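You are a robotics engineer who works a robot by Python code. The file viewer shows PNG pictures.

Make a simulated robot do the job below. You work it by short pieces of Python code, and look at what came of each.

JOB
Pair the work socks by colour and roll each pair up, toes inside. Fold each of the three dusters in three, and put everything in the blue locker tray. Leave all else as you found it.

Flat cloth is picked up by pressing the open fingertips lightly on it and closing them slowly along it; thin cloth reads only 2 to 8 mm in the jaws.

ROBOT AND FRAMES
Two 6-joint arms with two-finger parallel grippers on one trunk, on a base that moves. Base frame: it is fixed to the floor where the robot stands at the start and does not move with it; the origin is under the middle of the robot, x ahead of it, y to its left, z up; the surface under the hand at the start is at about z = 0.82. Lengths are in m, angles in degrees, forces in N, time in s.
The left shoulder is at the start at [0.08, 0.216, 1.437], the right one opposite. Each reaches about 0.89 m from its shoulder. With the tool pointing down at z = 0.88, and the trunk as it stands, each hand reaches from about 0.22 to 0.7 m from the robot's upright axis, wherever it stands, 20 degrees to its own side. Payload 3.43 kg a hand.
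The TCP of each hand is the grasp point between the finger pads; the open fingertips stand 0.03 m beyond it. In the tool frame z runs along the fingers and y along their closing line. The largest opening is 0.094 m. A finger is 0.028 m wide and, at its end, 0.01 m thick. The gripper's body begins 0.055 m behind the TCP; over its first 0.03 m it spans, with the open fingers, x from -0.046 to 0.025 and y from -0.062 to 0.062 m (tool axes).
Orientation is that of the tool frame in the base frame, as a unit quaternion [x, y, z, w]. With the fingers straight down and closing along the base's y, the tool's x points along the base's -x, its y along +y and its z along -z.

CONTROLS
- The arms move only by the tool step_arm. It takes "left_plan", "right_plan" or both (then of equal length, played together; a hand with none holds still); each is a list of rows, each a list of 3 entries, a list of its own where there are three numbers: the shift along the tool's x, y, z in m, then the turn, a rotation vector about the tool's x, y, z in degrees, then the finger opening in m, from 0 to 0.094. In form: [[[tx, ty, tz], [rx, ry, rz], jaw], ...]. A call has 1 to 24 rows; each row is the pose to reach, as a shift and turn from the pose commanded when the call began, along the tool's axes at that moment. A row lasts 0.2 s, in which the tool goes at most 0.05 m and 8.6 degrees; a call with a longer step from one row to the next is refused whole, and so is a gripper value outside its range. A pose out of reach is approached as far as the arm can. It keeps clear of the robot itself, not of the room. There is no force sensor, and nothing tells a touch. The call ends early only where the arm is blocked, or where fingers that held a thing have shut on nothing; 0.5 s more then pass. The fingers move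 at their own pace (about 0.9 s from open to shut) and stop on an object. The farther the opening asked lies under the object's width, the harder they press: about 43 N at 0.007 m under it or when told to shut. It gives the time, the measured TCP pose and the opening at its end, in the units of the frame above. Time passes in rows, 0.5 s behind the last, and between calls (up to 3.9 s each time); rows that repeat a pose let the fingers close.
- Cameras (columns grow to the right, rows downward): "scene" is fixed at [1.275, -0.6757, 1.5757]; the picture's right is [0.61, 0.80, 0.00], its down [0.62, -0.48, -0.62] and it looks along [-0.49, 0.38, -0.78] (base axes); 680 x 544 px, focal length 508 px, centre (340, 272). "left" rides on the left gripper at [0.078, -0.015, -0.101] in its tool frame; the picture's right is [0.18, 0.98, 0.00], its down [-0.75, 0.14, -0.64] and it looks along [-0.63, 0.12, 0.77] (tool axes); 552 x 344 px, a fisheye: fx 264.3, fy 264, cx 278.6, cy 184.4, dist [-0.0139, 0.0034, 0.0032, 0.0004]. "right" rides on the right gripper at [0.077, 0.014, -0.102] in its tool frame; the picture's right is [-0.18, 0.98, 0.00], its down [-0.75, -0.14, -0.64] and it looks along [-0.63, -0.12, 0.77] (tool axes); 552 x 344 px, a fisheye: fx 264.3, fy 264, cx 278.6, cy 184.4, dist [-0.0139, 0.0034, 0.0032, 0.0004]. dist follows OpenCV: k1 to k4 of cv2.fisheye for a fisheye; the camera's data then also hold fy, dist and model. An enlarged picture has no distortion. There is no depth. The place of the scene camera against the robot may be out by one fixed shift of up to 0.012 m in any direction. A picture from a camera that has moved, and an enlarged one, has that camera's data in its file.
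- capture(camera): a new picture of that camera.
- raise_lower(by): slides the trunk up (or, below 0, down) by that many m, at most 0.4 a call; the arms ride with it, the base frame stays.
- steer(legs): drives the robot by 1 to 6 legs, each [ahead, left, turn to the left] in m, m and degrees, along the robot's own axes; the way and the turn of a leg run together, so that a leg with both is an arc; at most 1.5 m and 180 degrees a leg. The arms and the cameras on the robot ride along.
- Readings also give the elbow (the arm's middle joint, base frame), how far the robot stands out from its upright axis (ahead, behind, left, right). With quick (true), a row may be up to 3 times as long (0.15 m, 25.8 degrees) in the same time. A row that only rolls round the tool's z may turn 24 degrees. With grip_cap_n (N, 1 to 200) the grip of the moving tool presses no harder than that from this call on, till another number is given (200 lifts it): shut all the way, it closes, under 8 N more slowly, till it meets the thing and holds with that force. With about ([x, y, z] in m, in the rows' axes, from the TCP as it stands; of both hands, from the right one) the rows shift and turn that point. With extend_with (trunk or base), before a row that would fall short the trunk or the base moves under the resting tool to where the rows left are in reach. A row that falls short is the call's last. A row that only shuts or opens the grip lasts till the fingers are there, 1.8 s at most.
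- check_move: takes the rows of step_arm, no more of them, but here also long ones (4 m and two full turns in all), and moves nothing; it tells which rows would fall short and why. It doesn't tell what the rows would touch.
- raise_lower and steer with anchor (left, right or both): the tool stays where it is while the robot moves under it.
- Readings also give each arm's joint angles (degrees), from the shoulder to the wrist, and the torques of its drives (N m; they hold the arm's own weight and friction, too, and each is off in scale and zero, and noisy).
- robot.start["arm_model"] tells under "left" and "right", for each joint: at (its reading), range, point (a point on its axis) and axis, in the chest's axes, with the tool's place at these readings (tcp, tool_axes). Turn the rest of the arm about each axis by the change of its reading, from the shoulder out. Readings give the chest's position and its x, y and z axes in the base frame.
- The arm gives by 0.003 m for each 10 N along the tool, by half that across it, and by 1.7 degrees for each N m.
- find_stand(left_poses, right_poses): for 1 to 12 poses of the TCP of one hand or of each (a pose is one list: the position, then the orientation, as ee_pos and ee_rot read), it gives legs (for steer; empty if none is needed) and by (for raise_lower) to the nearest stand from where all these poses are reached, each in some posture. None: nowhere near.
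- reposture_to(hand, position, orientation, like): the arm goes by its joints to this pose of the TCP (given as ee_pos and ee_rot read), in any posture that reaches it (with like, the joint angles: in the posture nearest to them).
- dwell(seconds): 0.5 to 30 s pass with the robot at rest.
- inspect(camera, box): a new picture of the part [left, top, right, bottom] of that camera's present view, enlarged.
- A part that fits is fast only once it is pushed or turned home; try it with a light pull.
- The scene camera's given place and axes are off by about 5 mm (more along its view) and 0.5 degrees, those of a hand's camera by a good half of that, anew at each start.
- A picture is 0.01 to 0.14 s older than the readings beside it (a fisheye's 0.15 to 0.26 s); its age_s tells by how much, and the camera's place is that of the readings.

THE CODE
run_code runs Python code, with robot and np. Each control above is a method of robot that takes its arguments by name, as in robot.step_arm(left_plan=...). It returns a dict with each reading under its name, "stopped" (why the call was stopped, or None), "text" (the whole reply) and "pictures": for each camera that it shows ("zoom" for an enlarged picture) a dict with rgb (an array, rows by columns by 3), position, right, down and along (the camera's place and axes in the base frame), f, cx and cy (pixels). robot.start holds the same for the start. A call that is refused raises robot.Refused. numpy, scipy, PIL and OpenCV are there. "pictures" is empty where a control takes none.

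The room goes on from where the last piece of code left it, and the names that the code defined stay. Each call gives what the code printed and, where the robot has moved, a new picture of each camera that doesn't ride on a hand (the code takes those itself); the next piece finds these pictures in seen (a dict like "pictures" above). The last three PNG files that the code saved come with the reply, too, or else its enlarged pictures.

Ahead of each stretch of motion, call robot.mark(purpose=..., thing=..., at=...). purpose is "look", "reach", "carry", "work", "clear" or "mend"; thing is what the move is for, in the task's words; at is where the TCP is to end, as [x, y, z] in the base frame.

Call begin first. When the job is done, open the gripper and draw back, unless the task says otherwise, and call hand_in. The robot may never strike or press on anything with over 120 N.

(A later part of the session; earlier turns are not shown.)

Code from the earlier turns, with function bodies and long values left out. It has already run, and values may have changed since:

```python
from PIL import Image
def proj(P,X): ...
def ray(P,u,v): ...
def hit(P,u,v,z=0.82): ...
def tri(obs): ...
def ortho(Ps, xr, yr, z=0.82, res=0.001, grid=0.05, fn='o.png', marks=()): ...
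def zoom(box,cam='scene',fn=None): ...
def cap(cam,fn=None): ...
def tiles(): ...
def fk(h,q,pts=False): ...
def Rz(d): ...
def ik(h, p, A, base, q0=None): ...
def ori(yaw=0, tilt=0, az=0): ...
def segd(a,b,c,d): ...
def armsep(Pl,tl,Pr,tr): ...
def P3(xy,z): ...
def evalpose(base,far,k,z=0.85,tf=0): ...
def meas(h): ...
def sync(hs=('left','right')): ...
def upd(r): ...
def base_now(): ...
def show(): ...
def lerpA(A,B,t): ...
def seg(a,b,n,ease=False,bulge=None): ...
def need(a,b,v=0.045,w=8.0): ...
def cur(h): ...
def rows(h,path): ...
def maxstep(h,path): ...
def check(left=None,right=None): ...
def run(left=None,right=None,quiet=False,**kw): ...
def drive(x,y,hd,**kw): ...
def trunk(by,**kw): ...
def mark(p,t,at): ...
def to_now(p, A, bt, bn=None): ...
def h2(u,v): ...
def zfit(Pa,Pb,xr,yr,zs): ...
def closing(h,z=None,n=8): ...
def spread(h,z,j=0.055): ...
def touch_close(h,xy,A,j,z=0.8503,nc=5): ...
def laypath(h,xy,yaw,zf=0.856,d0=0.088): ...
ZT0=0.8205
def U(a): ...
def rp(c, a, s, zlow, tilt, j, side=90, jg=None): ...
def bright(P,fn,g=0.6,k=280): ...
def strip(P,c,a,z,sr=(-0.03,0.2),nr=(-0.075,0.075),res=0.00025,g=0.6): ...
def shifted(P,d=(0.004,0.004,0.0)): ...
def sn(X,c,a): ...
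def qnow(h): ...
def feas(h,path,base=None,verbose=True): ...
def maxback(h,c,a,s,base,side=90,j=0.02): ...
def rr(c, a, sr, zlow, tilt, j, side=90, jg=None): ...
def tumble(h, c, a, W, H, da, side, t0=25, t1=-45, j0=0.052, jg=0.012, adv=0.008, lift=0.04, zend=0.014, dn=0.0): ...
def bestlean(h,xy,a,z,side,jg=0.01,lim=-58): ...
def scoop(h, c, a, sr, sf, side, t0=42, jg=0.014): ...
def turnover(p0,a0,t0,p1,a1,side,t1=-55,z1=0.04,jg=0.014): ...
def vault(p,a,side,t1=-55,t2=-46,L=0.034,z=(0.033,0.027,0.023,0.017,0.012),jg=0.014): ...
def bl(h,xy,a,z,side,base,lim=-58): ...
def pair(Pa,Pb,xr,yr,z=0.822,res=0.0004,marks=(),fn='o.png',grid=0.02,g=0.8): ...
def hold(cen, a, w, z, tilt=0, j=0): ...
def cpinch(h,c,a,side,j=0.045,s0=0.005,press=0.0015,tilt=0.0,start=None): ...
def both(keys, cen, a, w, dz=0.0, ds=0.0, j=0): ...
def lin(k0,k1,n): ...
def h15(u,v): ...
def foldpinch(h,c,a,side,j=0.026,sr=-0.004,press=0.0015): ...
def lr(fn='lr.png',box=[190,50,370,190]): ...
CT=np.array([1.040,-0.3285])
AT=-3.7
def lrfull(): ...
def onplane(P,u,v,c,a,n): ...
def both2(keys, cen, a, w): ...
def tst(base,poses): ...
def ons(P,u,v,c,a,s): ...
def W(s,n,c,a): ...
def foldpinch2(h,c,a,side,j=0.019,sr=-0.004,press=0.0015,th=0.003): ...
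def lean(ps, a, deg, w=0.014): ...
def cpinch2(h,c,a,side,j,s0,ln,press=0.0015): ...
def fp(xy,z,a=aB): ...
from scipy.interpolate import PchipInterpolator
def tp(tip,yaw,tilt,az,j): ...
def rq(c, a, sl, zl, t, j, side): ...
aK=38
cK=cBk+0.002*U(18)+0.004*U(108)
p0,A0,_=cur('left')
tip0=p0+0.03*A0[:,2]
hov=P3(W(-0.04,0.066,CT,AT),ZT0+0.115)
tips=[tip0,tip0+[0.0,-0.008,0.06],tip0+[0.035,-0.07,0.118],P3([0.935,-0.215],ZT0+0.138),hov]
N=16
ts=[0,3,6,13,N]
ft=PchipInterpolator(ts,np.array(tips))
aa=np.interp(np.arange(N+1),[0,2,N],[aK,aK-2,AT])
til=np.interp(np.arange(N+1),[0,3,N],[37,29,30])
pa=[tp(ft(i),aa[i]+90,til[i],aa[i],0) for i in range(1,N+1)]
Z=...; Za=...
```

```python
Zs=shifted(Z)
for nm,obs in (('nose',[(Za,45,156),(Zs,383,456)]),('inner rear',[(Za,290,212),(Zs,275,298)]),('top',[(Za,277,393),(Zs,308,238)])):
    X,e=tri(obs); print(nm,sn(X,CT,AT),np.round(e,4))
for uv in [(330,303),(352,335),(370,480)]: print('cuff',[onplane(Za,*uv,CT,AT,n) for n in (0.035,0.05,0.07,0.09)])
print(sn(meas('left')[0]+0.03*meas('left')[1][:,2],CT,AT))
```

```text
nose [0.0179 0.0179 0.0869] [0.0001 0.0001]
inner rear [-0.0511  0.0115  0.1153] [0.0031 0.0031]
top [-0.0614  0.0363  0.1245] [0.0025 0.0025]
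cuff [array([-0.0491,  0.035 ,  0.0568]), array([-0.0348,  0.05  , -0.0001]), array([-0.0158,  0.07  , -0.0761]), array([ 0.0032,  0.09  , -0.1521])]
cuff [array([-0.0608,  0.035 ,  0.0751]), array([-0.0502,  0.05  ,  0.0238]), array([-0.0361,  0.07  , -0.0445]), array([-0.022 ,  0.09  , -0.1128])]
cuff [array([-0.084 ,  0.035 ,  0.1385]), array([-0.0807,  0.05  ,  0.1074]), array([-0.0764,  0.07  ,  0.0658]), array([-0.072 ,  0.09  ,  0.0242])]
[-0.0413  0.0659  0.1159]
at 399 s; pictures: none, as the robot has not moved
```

```python
cKp=W(0,0.066,CT,AT)
ks=[(-0.018,0.104,31),(0.0,0.09,32),(-0.008,0.076,32),(-0.03,0.067,32),(-0.052,0.056,32),(-0.069,0.041,33),(-0.077,0.027,33),(-0.078,0.016,33)]
pa=[rp(cKp,AT,s,z,t,0,90,0.012) for s,z,t in ks]
print(feas('left',pa),maxstep('left',pa))
if feas('left',pa):
    mark('carry','black sock roll',pa[-1][0])
    ok=run(pa)
    Za=zoom([190,10,400,190],'left'); bright(Za,'a.png',0.45,310)
    Z=zoom([350,250,510,378]); bright(Z,'z.png',0.55,290)
```

```text
True (np.float64(0.02459674775249769), np.float64(1.000000000000008))
left [ 0.949  -0.2559  0.8729] err [-1.1  0.6  2.5] ang 0.2 jaw 0.0127 q [-14.6, 31.0, 0.0, 72.2, -8.4, -71.2, 104.9] tq [0.71, 15.6, -0.26, 6.06, -0.19, 0.58, -0.43]
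right [ 0.7005 -0.5584  0.9829] err [-1.9  0.4  0.5] ang 0.4 jaw 0.0394 q [4.0, 0.5, 0.0, 137.4, 2.0, -101.6, -92.4] tq [0.25, 5.8, 0.19, 7.72, -0.2, 0.97, -0.04]
t 401.3 base (0.231, -0.2944, -3.7, 1.2992) stopped None
at 402 s; pictures: scene, a.png, z.png
```

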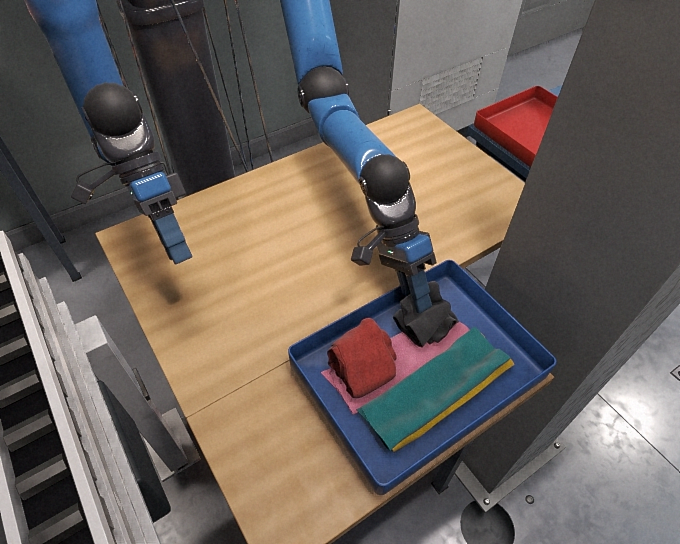

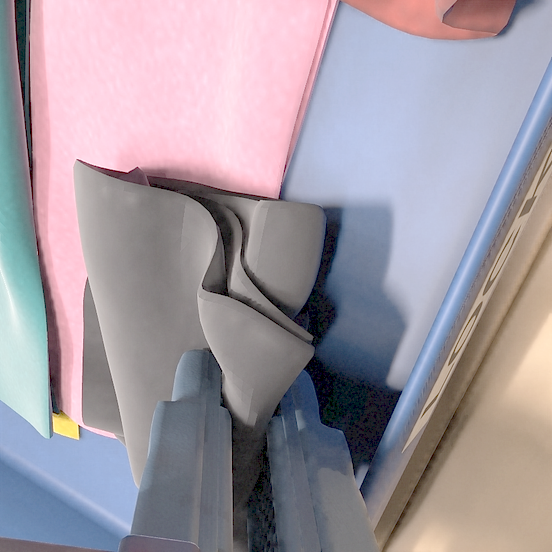

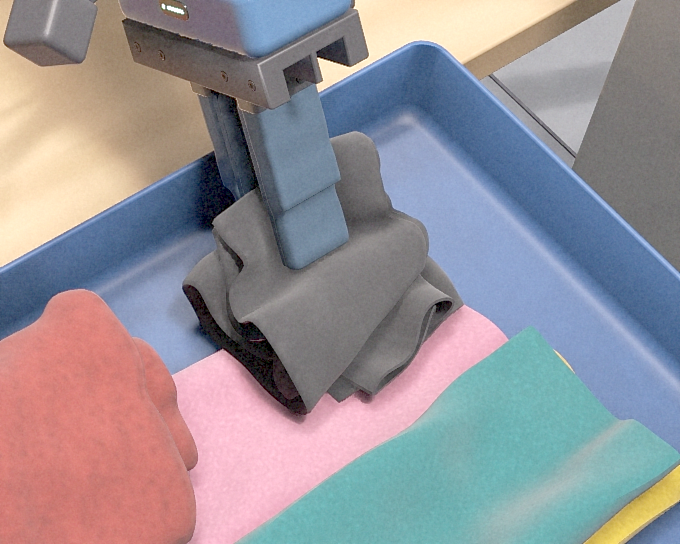

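```python
ks=[(-0.074,0.03,32),(-0.063,0.033,30),(-0.055,0.024,29)]
pa=[rp(cKp,AT,s,z,t,0,90,0.012) for s,z,t in ks]
print(feas('left',pa),maxstep('left',pa))
if feas('left',pa):
    mark('work','black sock roll',pa[-1][0])
    ok=run(pa)
    Za=zoom([190,10,400,190],'left'); bright(Za,'a.png',0.45,310)
    Z=zoom([350,250,510,378]); bright(Z,'z.png',0.55,290)
```

```text
True (np.float64(0.014731344622024837), np.float64(2.0000000000000075))
left [ 0.9738 -0.2576  0.8798] err [-1.1  0.5  1.3] ang 0.5 jaw 0.0127 q [-13.8, 38.1, 0.0, 62.5, -7.2, -72.1, 104.3] tq [0.56, 18.66, -0.29, 6.84, -0.24, 0.52, -0.35]
right [ 0.7006 -0.5583  0.9829] err [-1.8  0.5  0.5] ang 0.4 jaw 0.0394 q [4.0, 0.5, 0.0, 137.4, 2.0, -101.6, -92.4] tq [0.0, 5.86, 0.17, 7.82, -0.17, 0.9, 0.03]
t 403.1 base (0.231, -0.2944, -3.7, 1.2992) stopped None
at 403 s; pictures: scene, a.png, z.png
```

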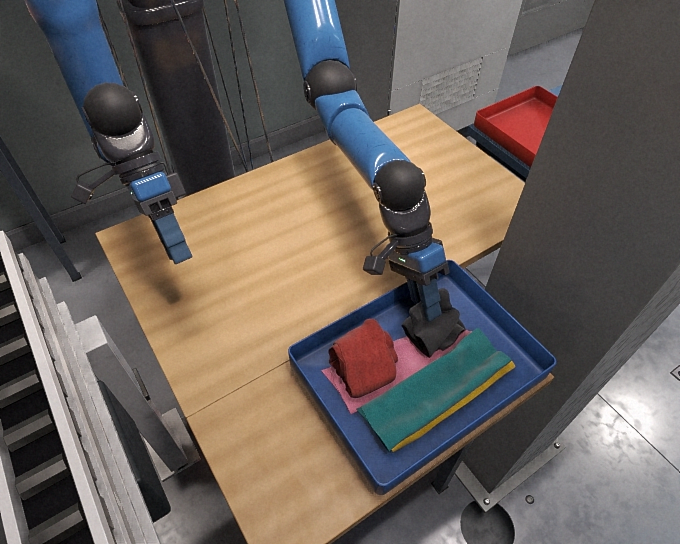

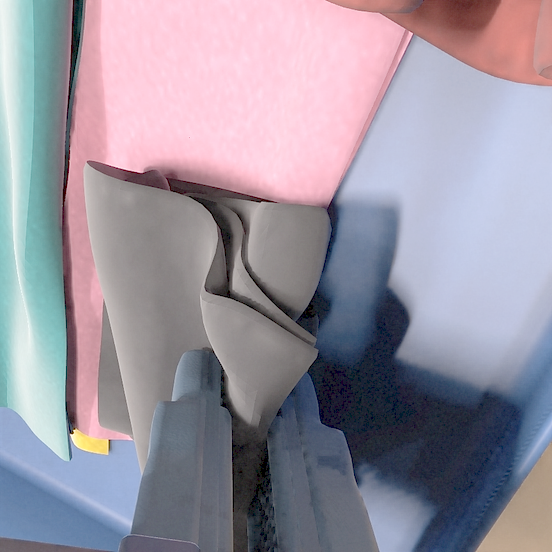

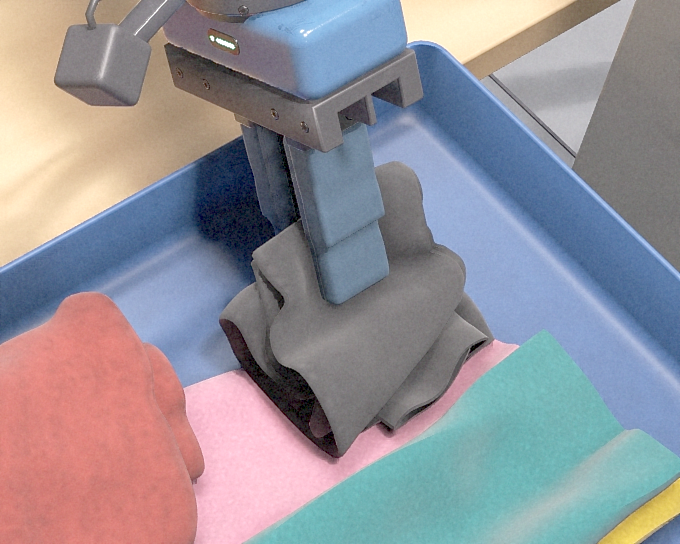

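```python
ks=[(-0.066,0.021,31),(-0.076,0.019,33)]
pa=[rp(cKp,AT,s,z,t,0,90,0.012) for s,z,t in ks]
if feas('left',pa):
    mark('mend','black sock roll',pa[-1][0])
    ok=run(pa)
    Za=zoom([190,10,400,190],'left'); bright(Za,'a.png',0.45,310)
    Z=zoom([300,260,540,452]); bright(Z,'z.png',0.65,290)
```

```text
left [ 0.952  -0.2565  0.8748] err [-0.1  0.2  1.4] ang 0.4 jaw 0.0127 q [-14.5, 31.7, 0.0, 71.6, -8.2, -71.2, 105.0] tq [0.08, 16.78, -0.14, 5.28, -0.28, 0.3, -0.31]
right [ 0.7007 -0.5585  0.9828] err [-1.7  0.3  0.4] ang 0.4 jaw 0.0394 q [4.0, 0.5, 0.0, 137.4, 2.0, -101.6, -92.4] tq [0.03, 6.04, 0.26, 8.2, -0.2, 0.99, -0.01]
t 404.1 base (0.231, -0.2944, -3.7, 1.2992) stopped None
at 405 s; pictures: scene, a.png, z.png
```

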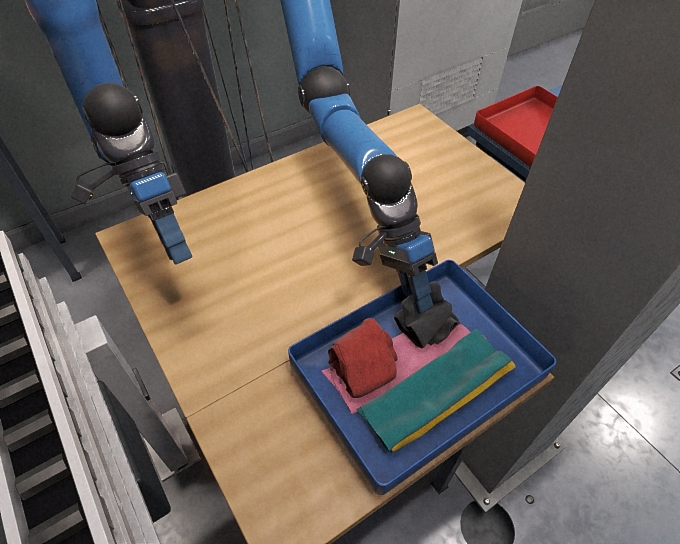

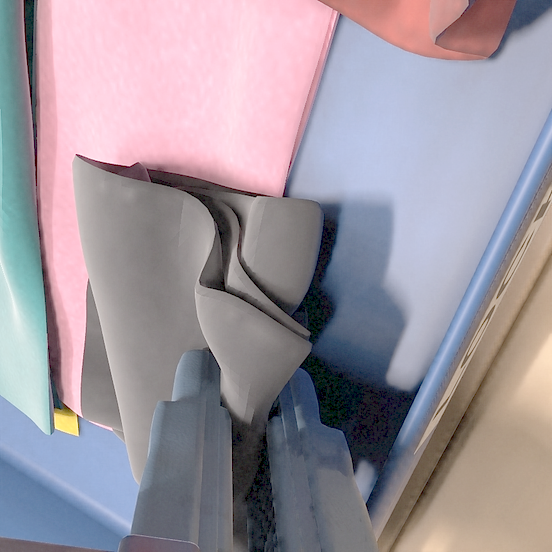

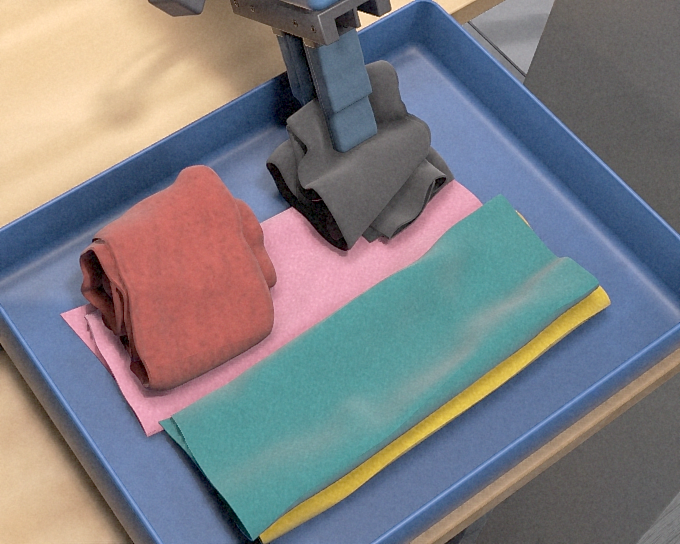

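```python
sl0=-0.076-0.006*np.cos(np.radians(33))
pa=[rq(cKp,AT,sl0-0.001,0.02,33,0.042,90),rq(cKp,AT,sl0-0.007,0.029,33,0.048,90),rq(cKp,AT,sl0-0.018,0.045,32,0.052,90),rq(cKp,AT,sl0-0.031,0.066,31,0.056,90),rq(cKp,AT,sl0-0.046,0.095,29,0.06,90)]
print(feas('left',pa),maxstep('left',pa))
if feas('left',pa):
    mark('clear','black sock roll',pa[-1][0])
    ok=run(pa)
    Za=zoom([190,10,400,190],'left'); bright(Za,'a.png',0.45,310)
    Z=zoom([300,260,540,452]); bright(Z,'z.png',0.65,290)
    Zb=zoom([370,265,490,361]); bright(Zb,'b.png',0.5,300)
```

```text
True (np.float64(0.03164880695184936), np.float64(1.999999999999998))
left [ 0.928  -0.2542  0.9622] err [-1.2  1.   1.1] ang 0.4 jaw 0.0601 q [-14.7, 33.7, 0.0, 85.6, -6.9, -90.8, 102.4] tq [0.53, 18.51, 0.35, 5.96, -0.28, 0.51, -0.21]
right [ 0.7006 -0.5584  0.9828] err [-1.8  0.4  0.4] ang 0.4 jaw 0.0394 q [4.0, 0.5, 0.0, 137.4, 2.0, -101.6, -92.4] tq [-0.11, 6.14, 0.0, 8.18, -0.18, 0.92, 0.01]
t 406.1 base (0.231, -0.2944, -3.7, 1.2991) stopped None
at 406 s; pictures: scene, a.png, z.png, b.png
```

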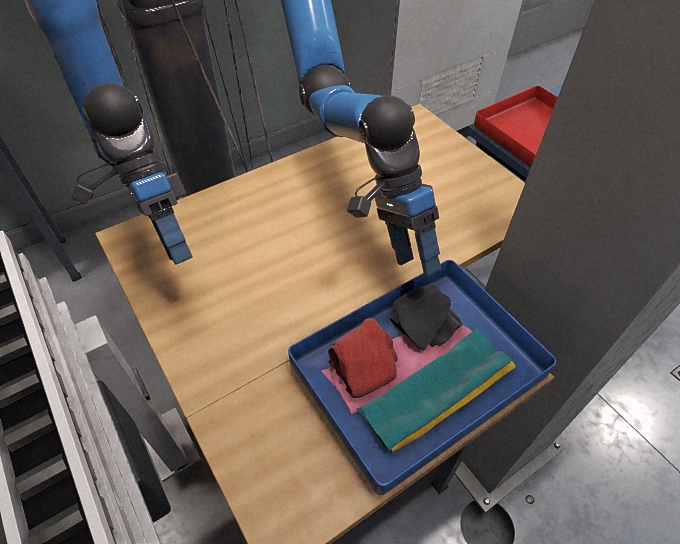

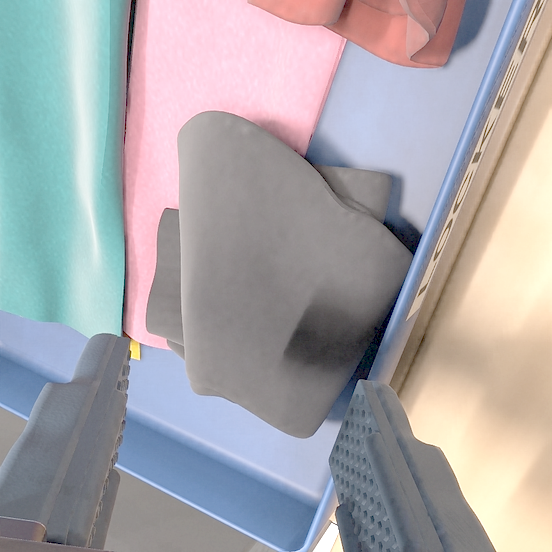

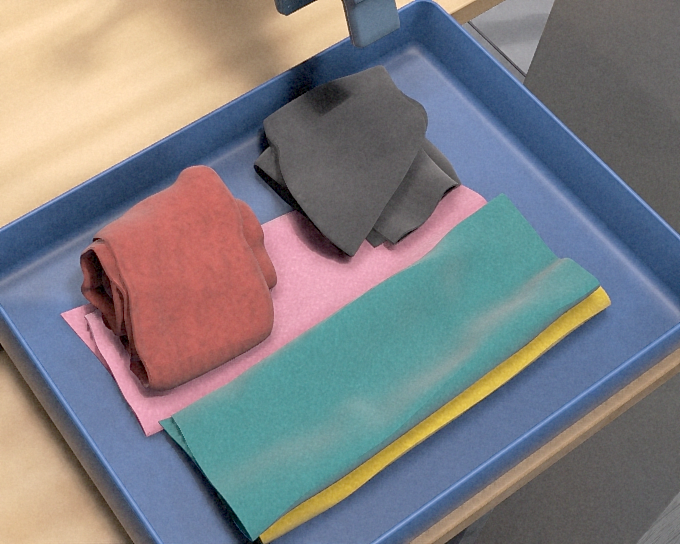

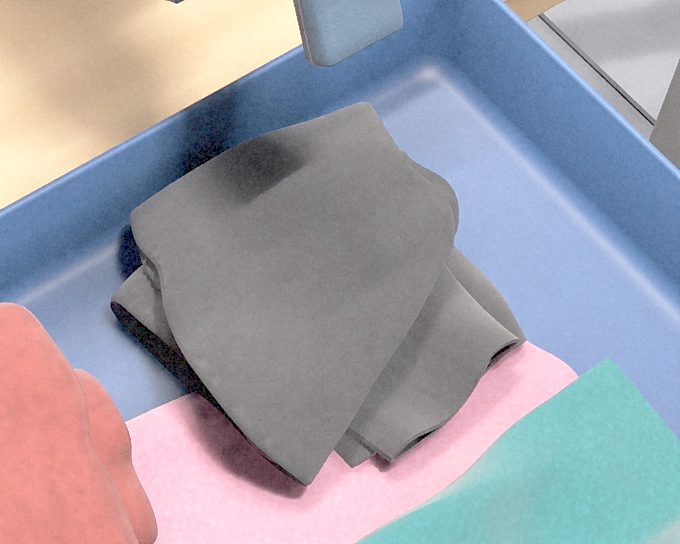

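```python
S00=robot.start['pictures']['scene']
ortho(shifted(S00),(0.42,0.95),(-0.5,0.2),z=ZT0+0.004,res=0.0008,grid=0.05,fn='a.png')
Zbs=shifted(Zb)
for nm,obs in (('nose right',[(Za,190,120),(Zbs,306,484)]),('inner rear right',[(Za,390,176),(Zbs,112,301)]),('outer rear right',[(Za,412,254),(Zbs,131,217)]),('outer rear left',[(Za,308,437),(Zbs,367,103)]),('nose left',[(Za,194,392),(Zbs,457,205)]),('cuff right',[(Za,163,210),(Zbs,391,460)]),('cuff left',[(Za,147,331),(Zbs,522,343)])):
    X,e=tri(obs); print(nm,sn(X,CT,AT),np.round(e,4))
Zc=zoom([150,150,260,260],'right')
Image.fromarray(strip(Za,CT,AT,ZT0+0.025,(-0.14,0.04),(-0.02,0.16),res=0.0003,g=0.5)).save('b.png')
```

```text
nose right [-0.0138  0.0163  0.0139] [0.0054 0.0054]
inner rear right [-0.0982  0.0134  0.0087] [0.0021 0.0021]
outer rear right [-0.1167  0.0342  0.0151] [0.0022 0.0022]
outer rear left [-0.104   0.1175  0.025 ] [0.0028 0.0028]
nose left [-0.0516  0.1078  0.0413] [0.0005 0.0005]
cuff right [-0.006   0.0478  0.0114] [0.0012 0.0012]
cuff left [-0.0106  0.1002  0.0226] [0.0019 0.0019]
at 406 s; pictures: a.png, b.png
```

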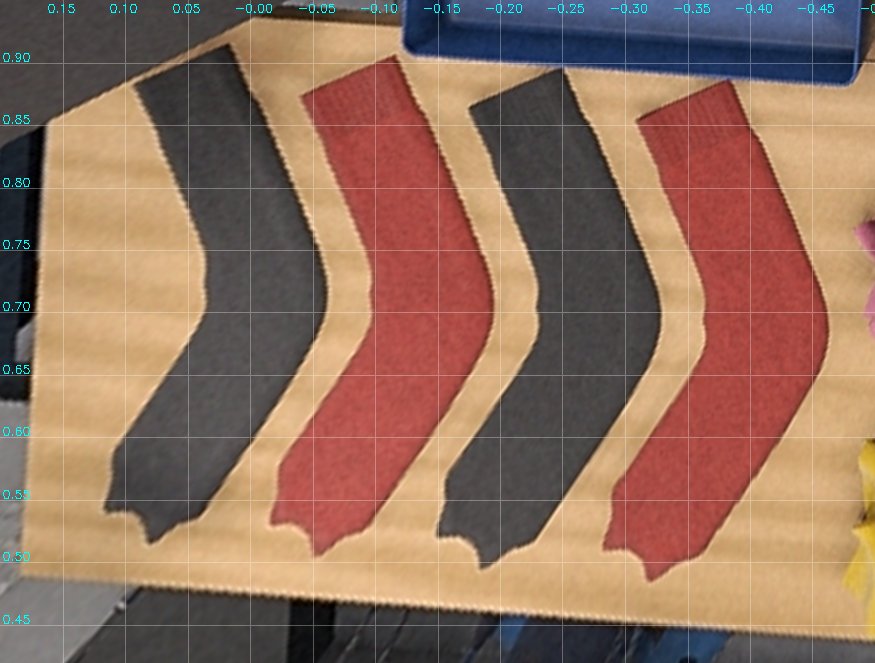

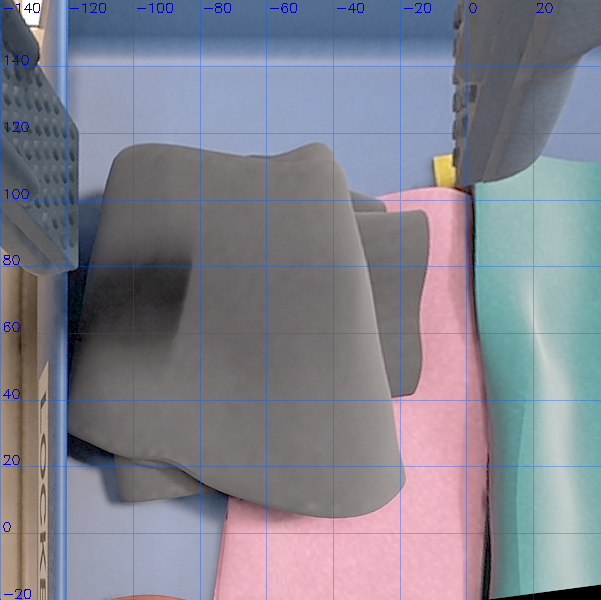

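```python
hl=rp(np.array([0.76,-0.17]),AT,0,0.15,35,0.07,90)
m=need(cur('left'),hl,0.036)
pl=seg(cur('left'),hl,m,ease=True,bulge=(0,0,0.008))
print(m,feas('left',pl),maxstep('left',pl))
if feas('left',pl):
    mark('clear','black sock roll',hl[0])
    ok=run(pl)
    Z=zoom([275,250,570,500]); bright(Z,'z.png',0.75,285)
    Image.fromarray(strip(shifted(Z),CT,AT,ZT0+0.02,(-0.15,0.15),(-0.2,0.2),res=0.0005,g=0.7)).save('b.png')
    S=cap('scene')
    Image.fromarray(np.hstack([robot.start['pictures']['scene']['rgb'],S['rgb']])).save('c.png')
```

```text
6 True (np.float64(0.04395506107234056), np.float64(1.2222222222222239))
left [ 0.7424 -0.1683  1.022 ] err [-0.4  0.6  1.1] ang 0.1 jaw 0.0701 q [-11.2, 9.8, 0.0, 136.0, -6.8, -111.0, 96.6] tq [-0.25, 9.27, -0.8, 4.41, -0.27, 0.68, -0.19]
right [ 0.7006 -0.5584  0.9829] err [-1.8  0.4  0.5] ang 0.4 jaw 0.0394 q [4.0, 0.5, 0.0, 137.4, 2.0, -101.6, -92.4] tq [-0.16, 5.5, 0.12, 8.07, -0.2, 0.96, 0.01]
t 407.9 base (0.231, -0.2944, -3.7, 1.2992) stopped None
at 408 s; pictures: scene, z.png, b.png, c.png
```

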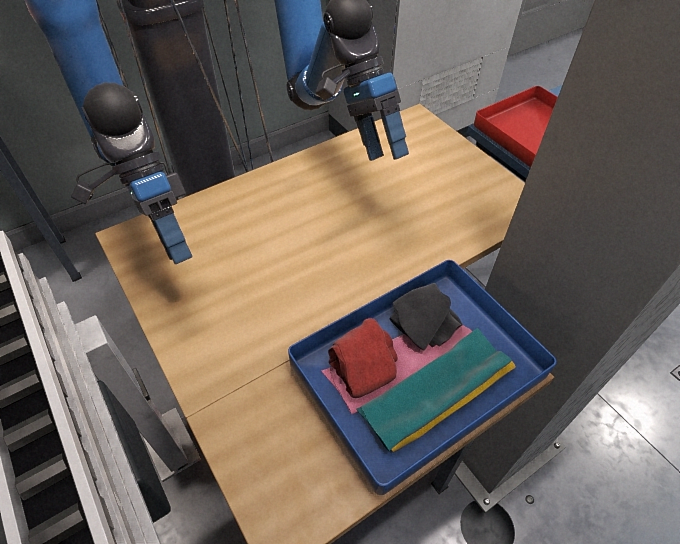

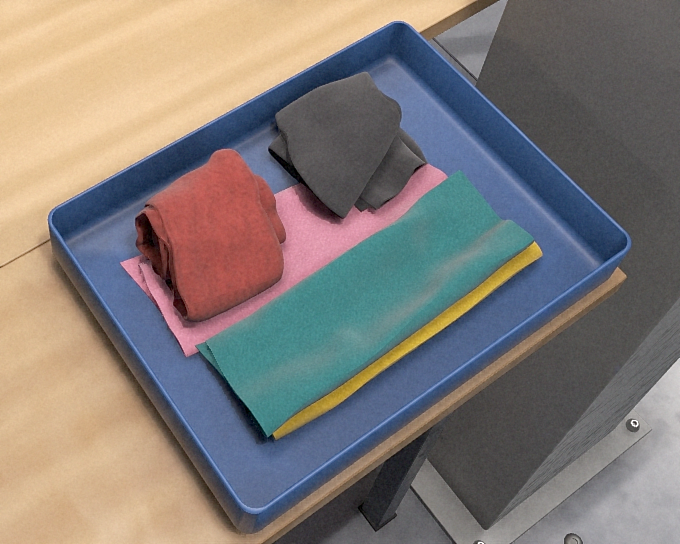

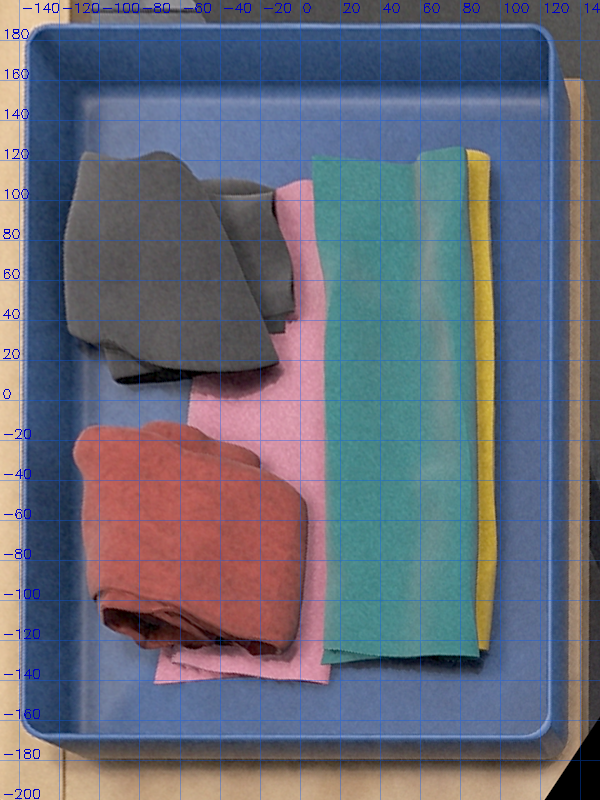

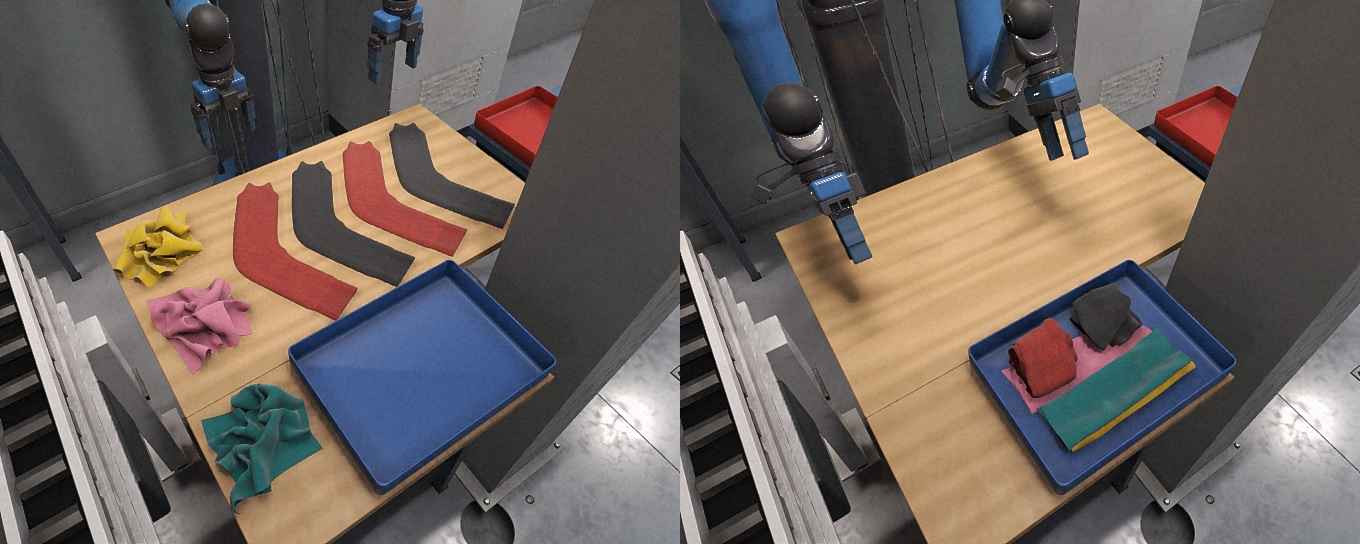

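Request:
hand_in()

```text
Handed in.
```

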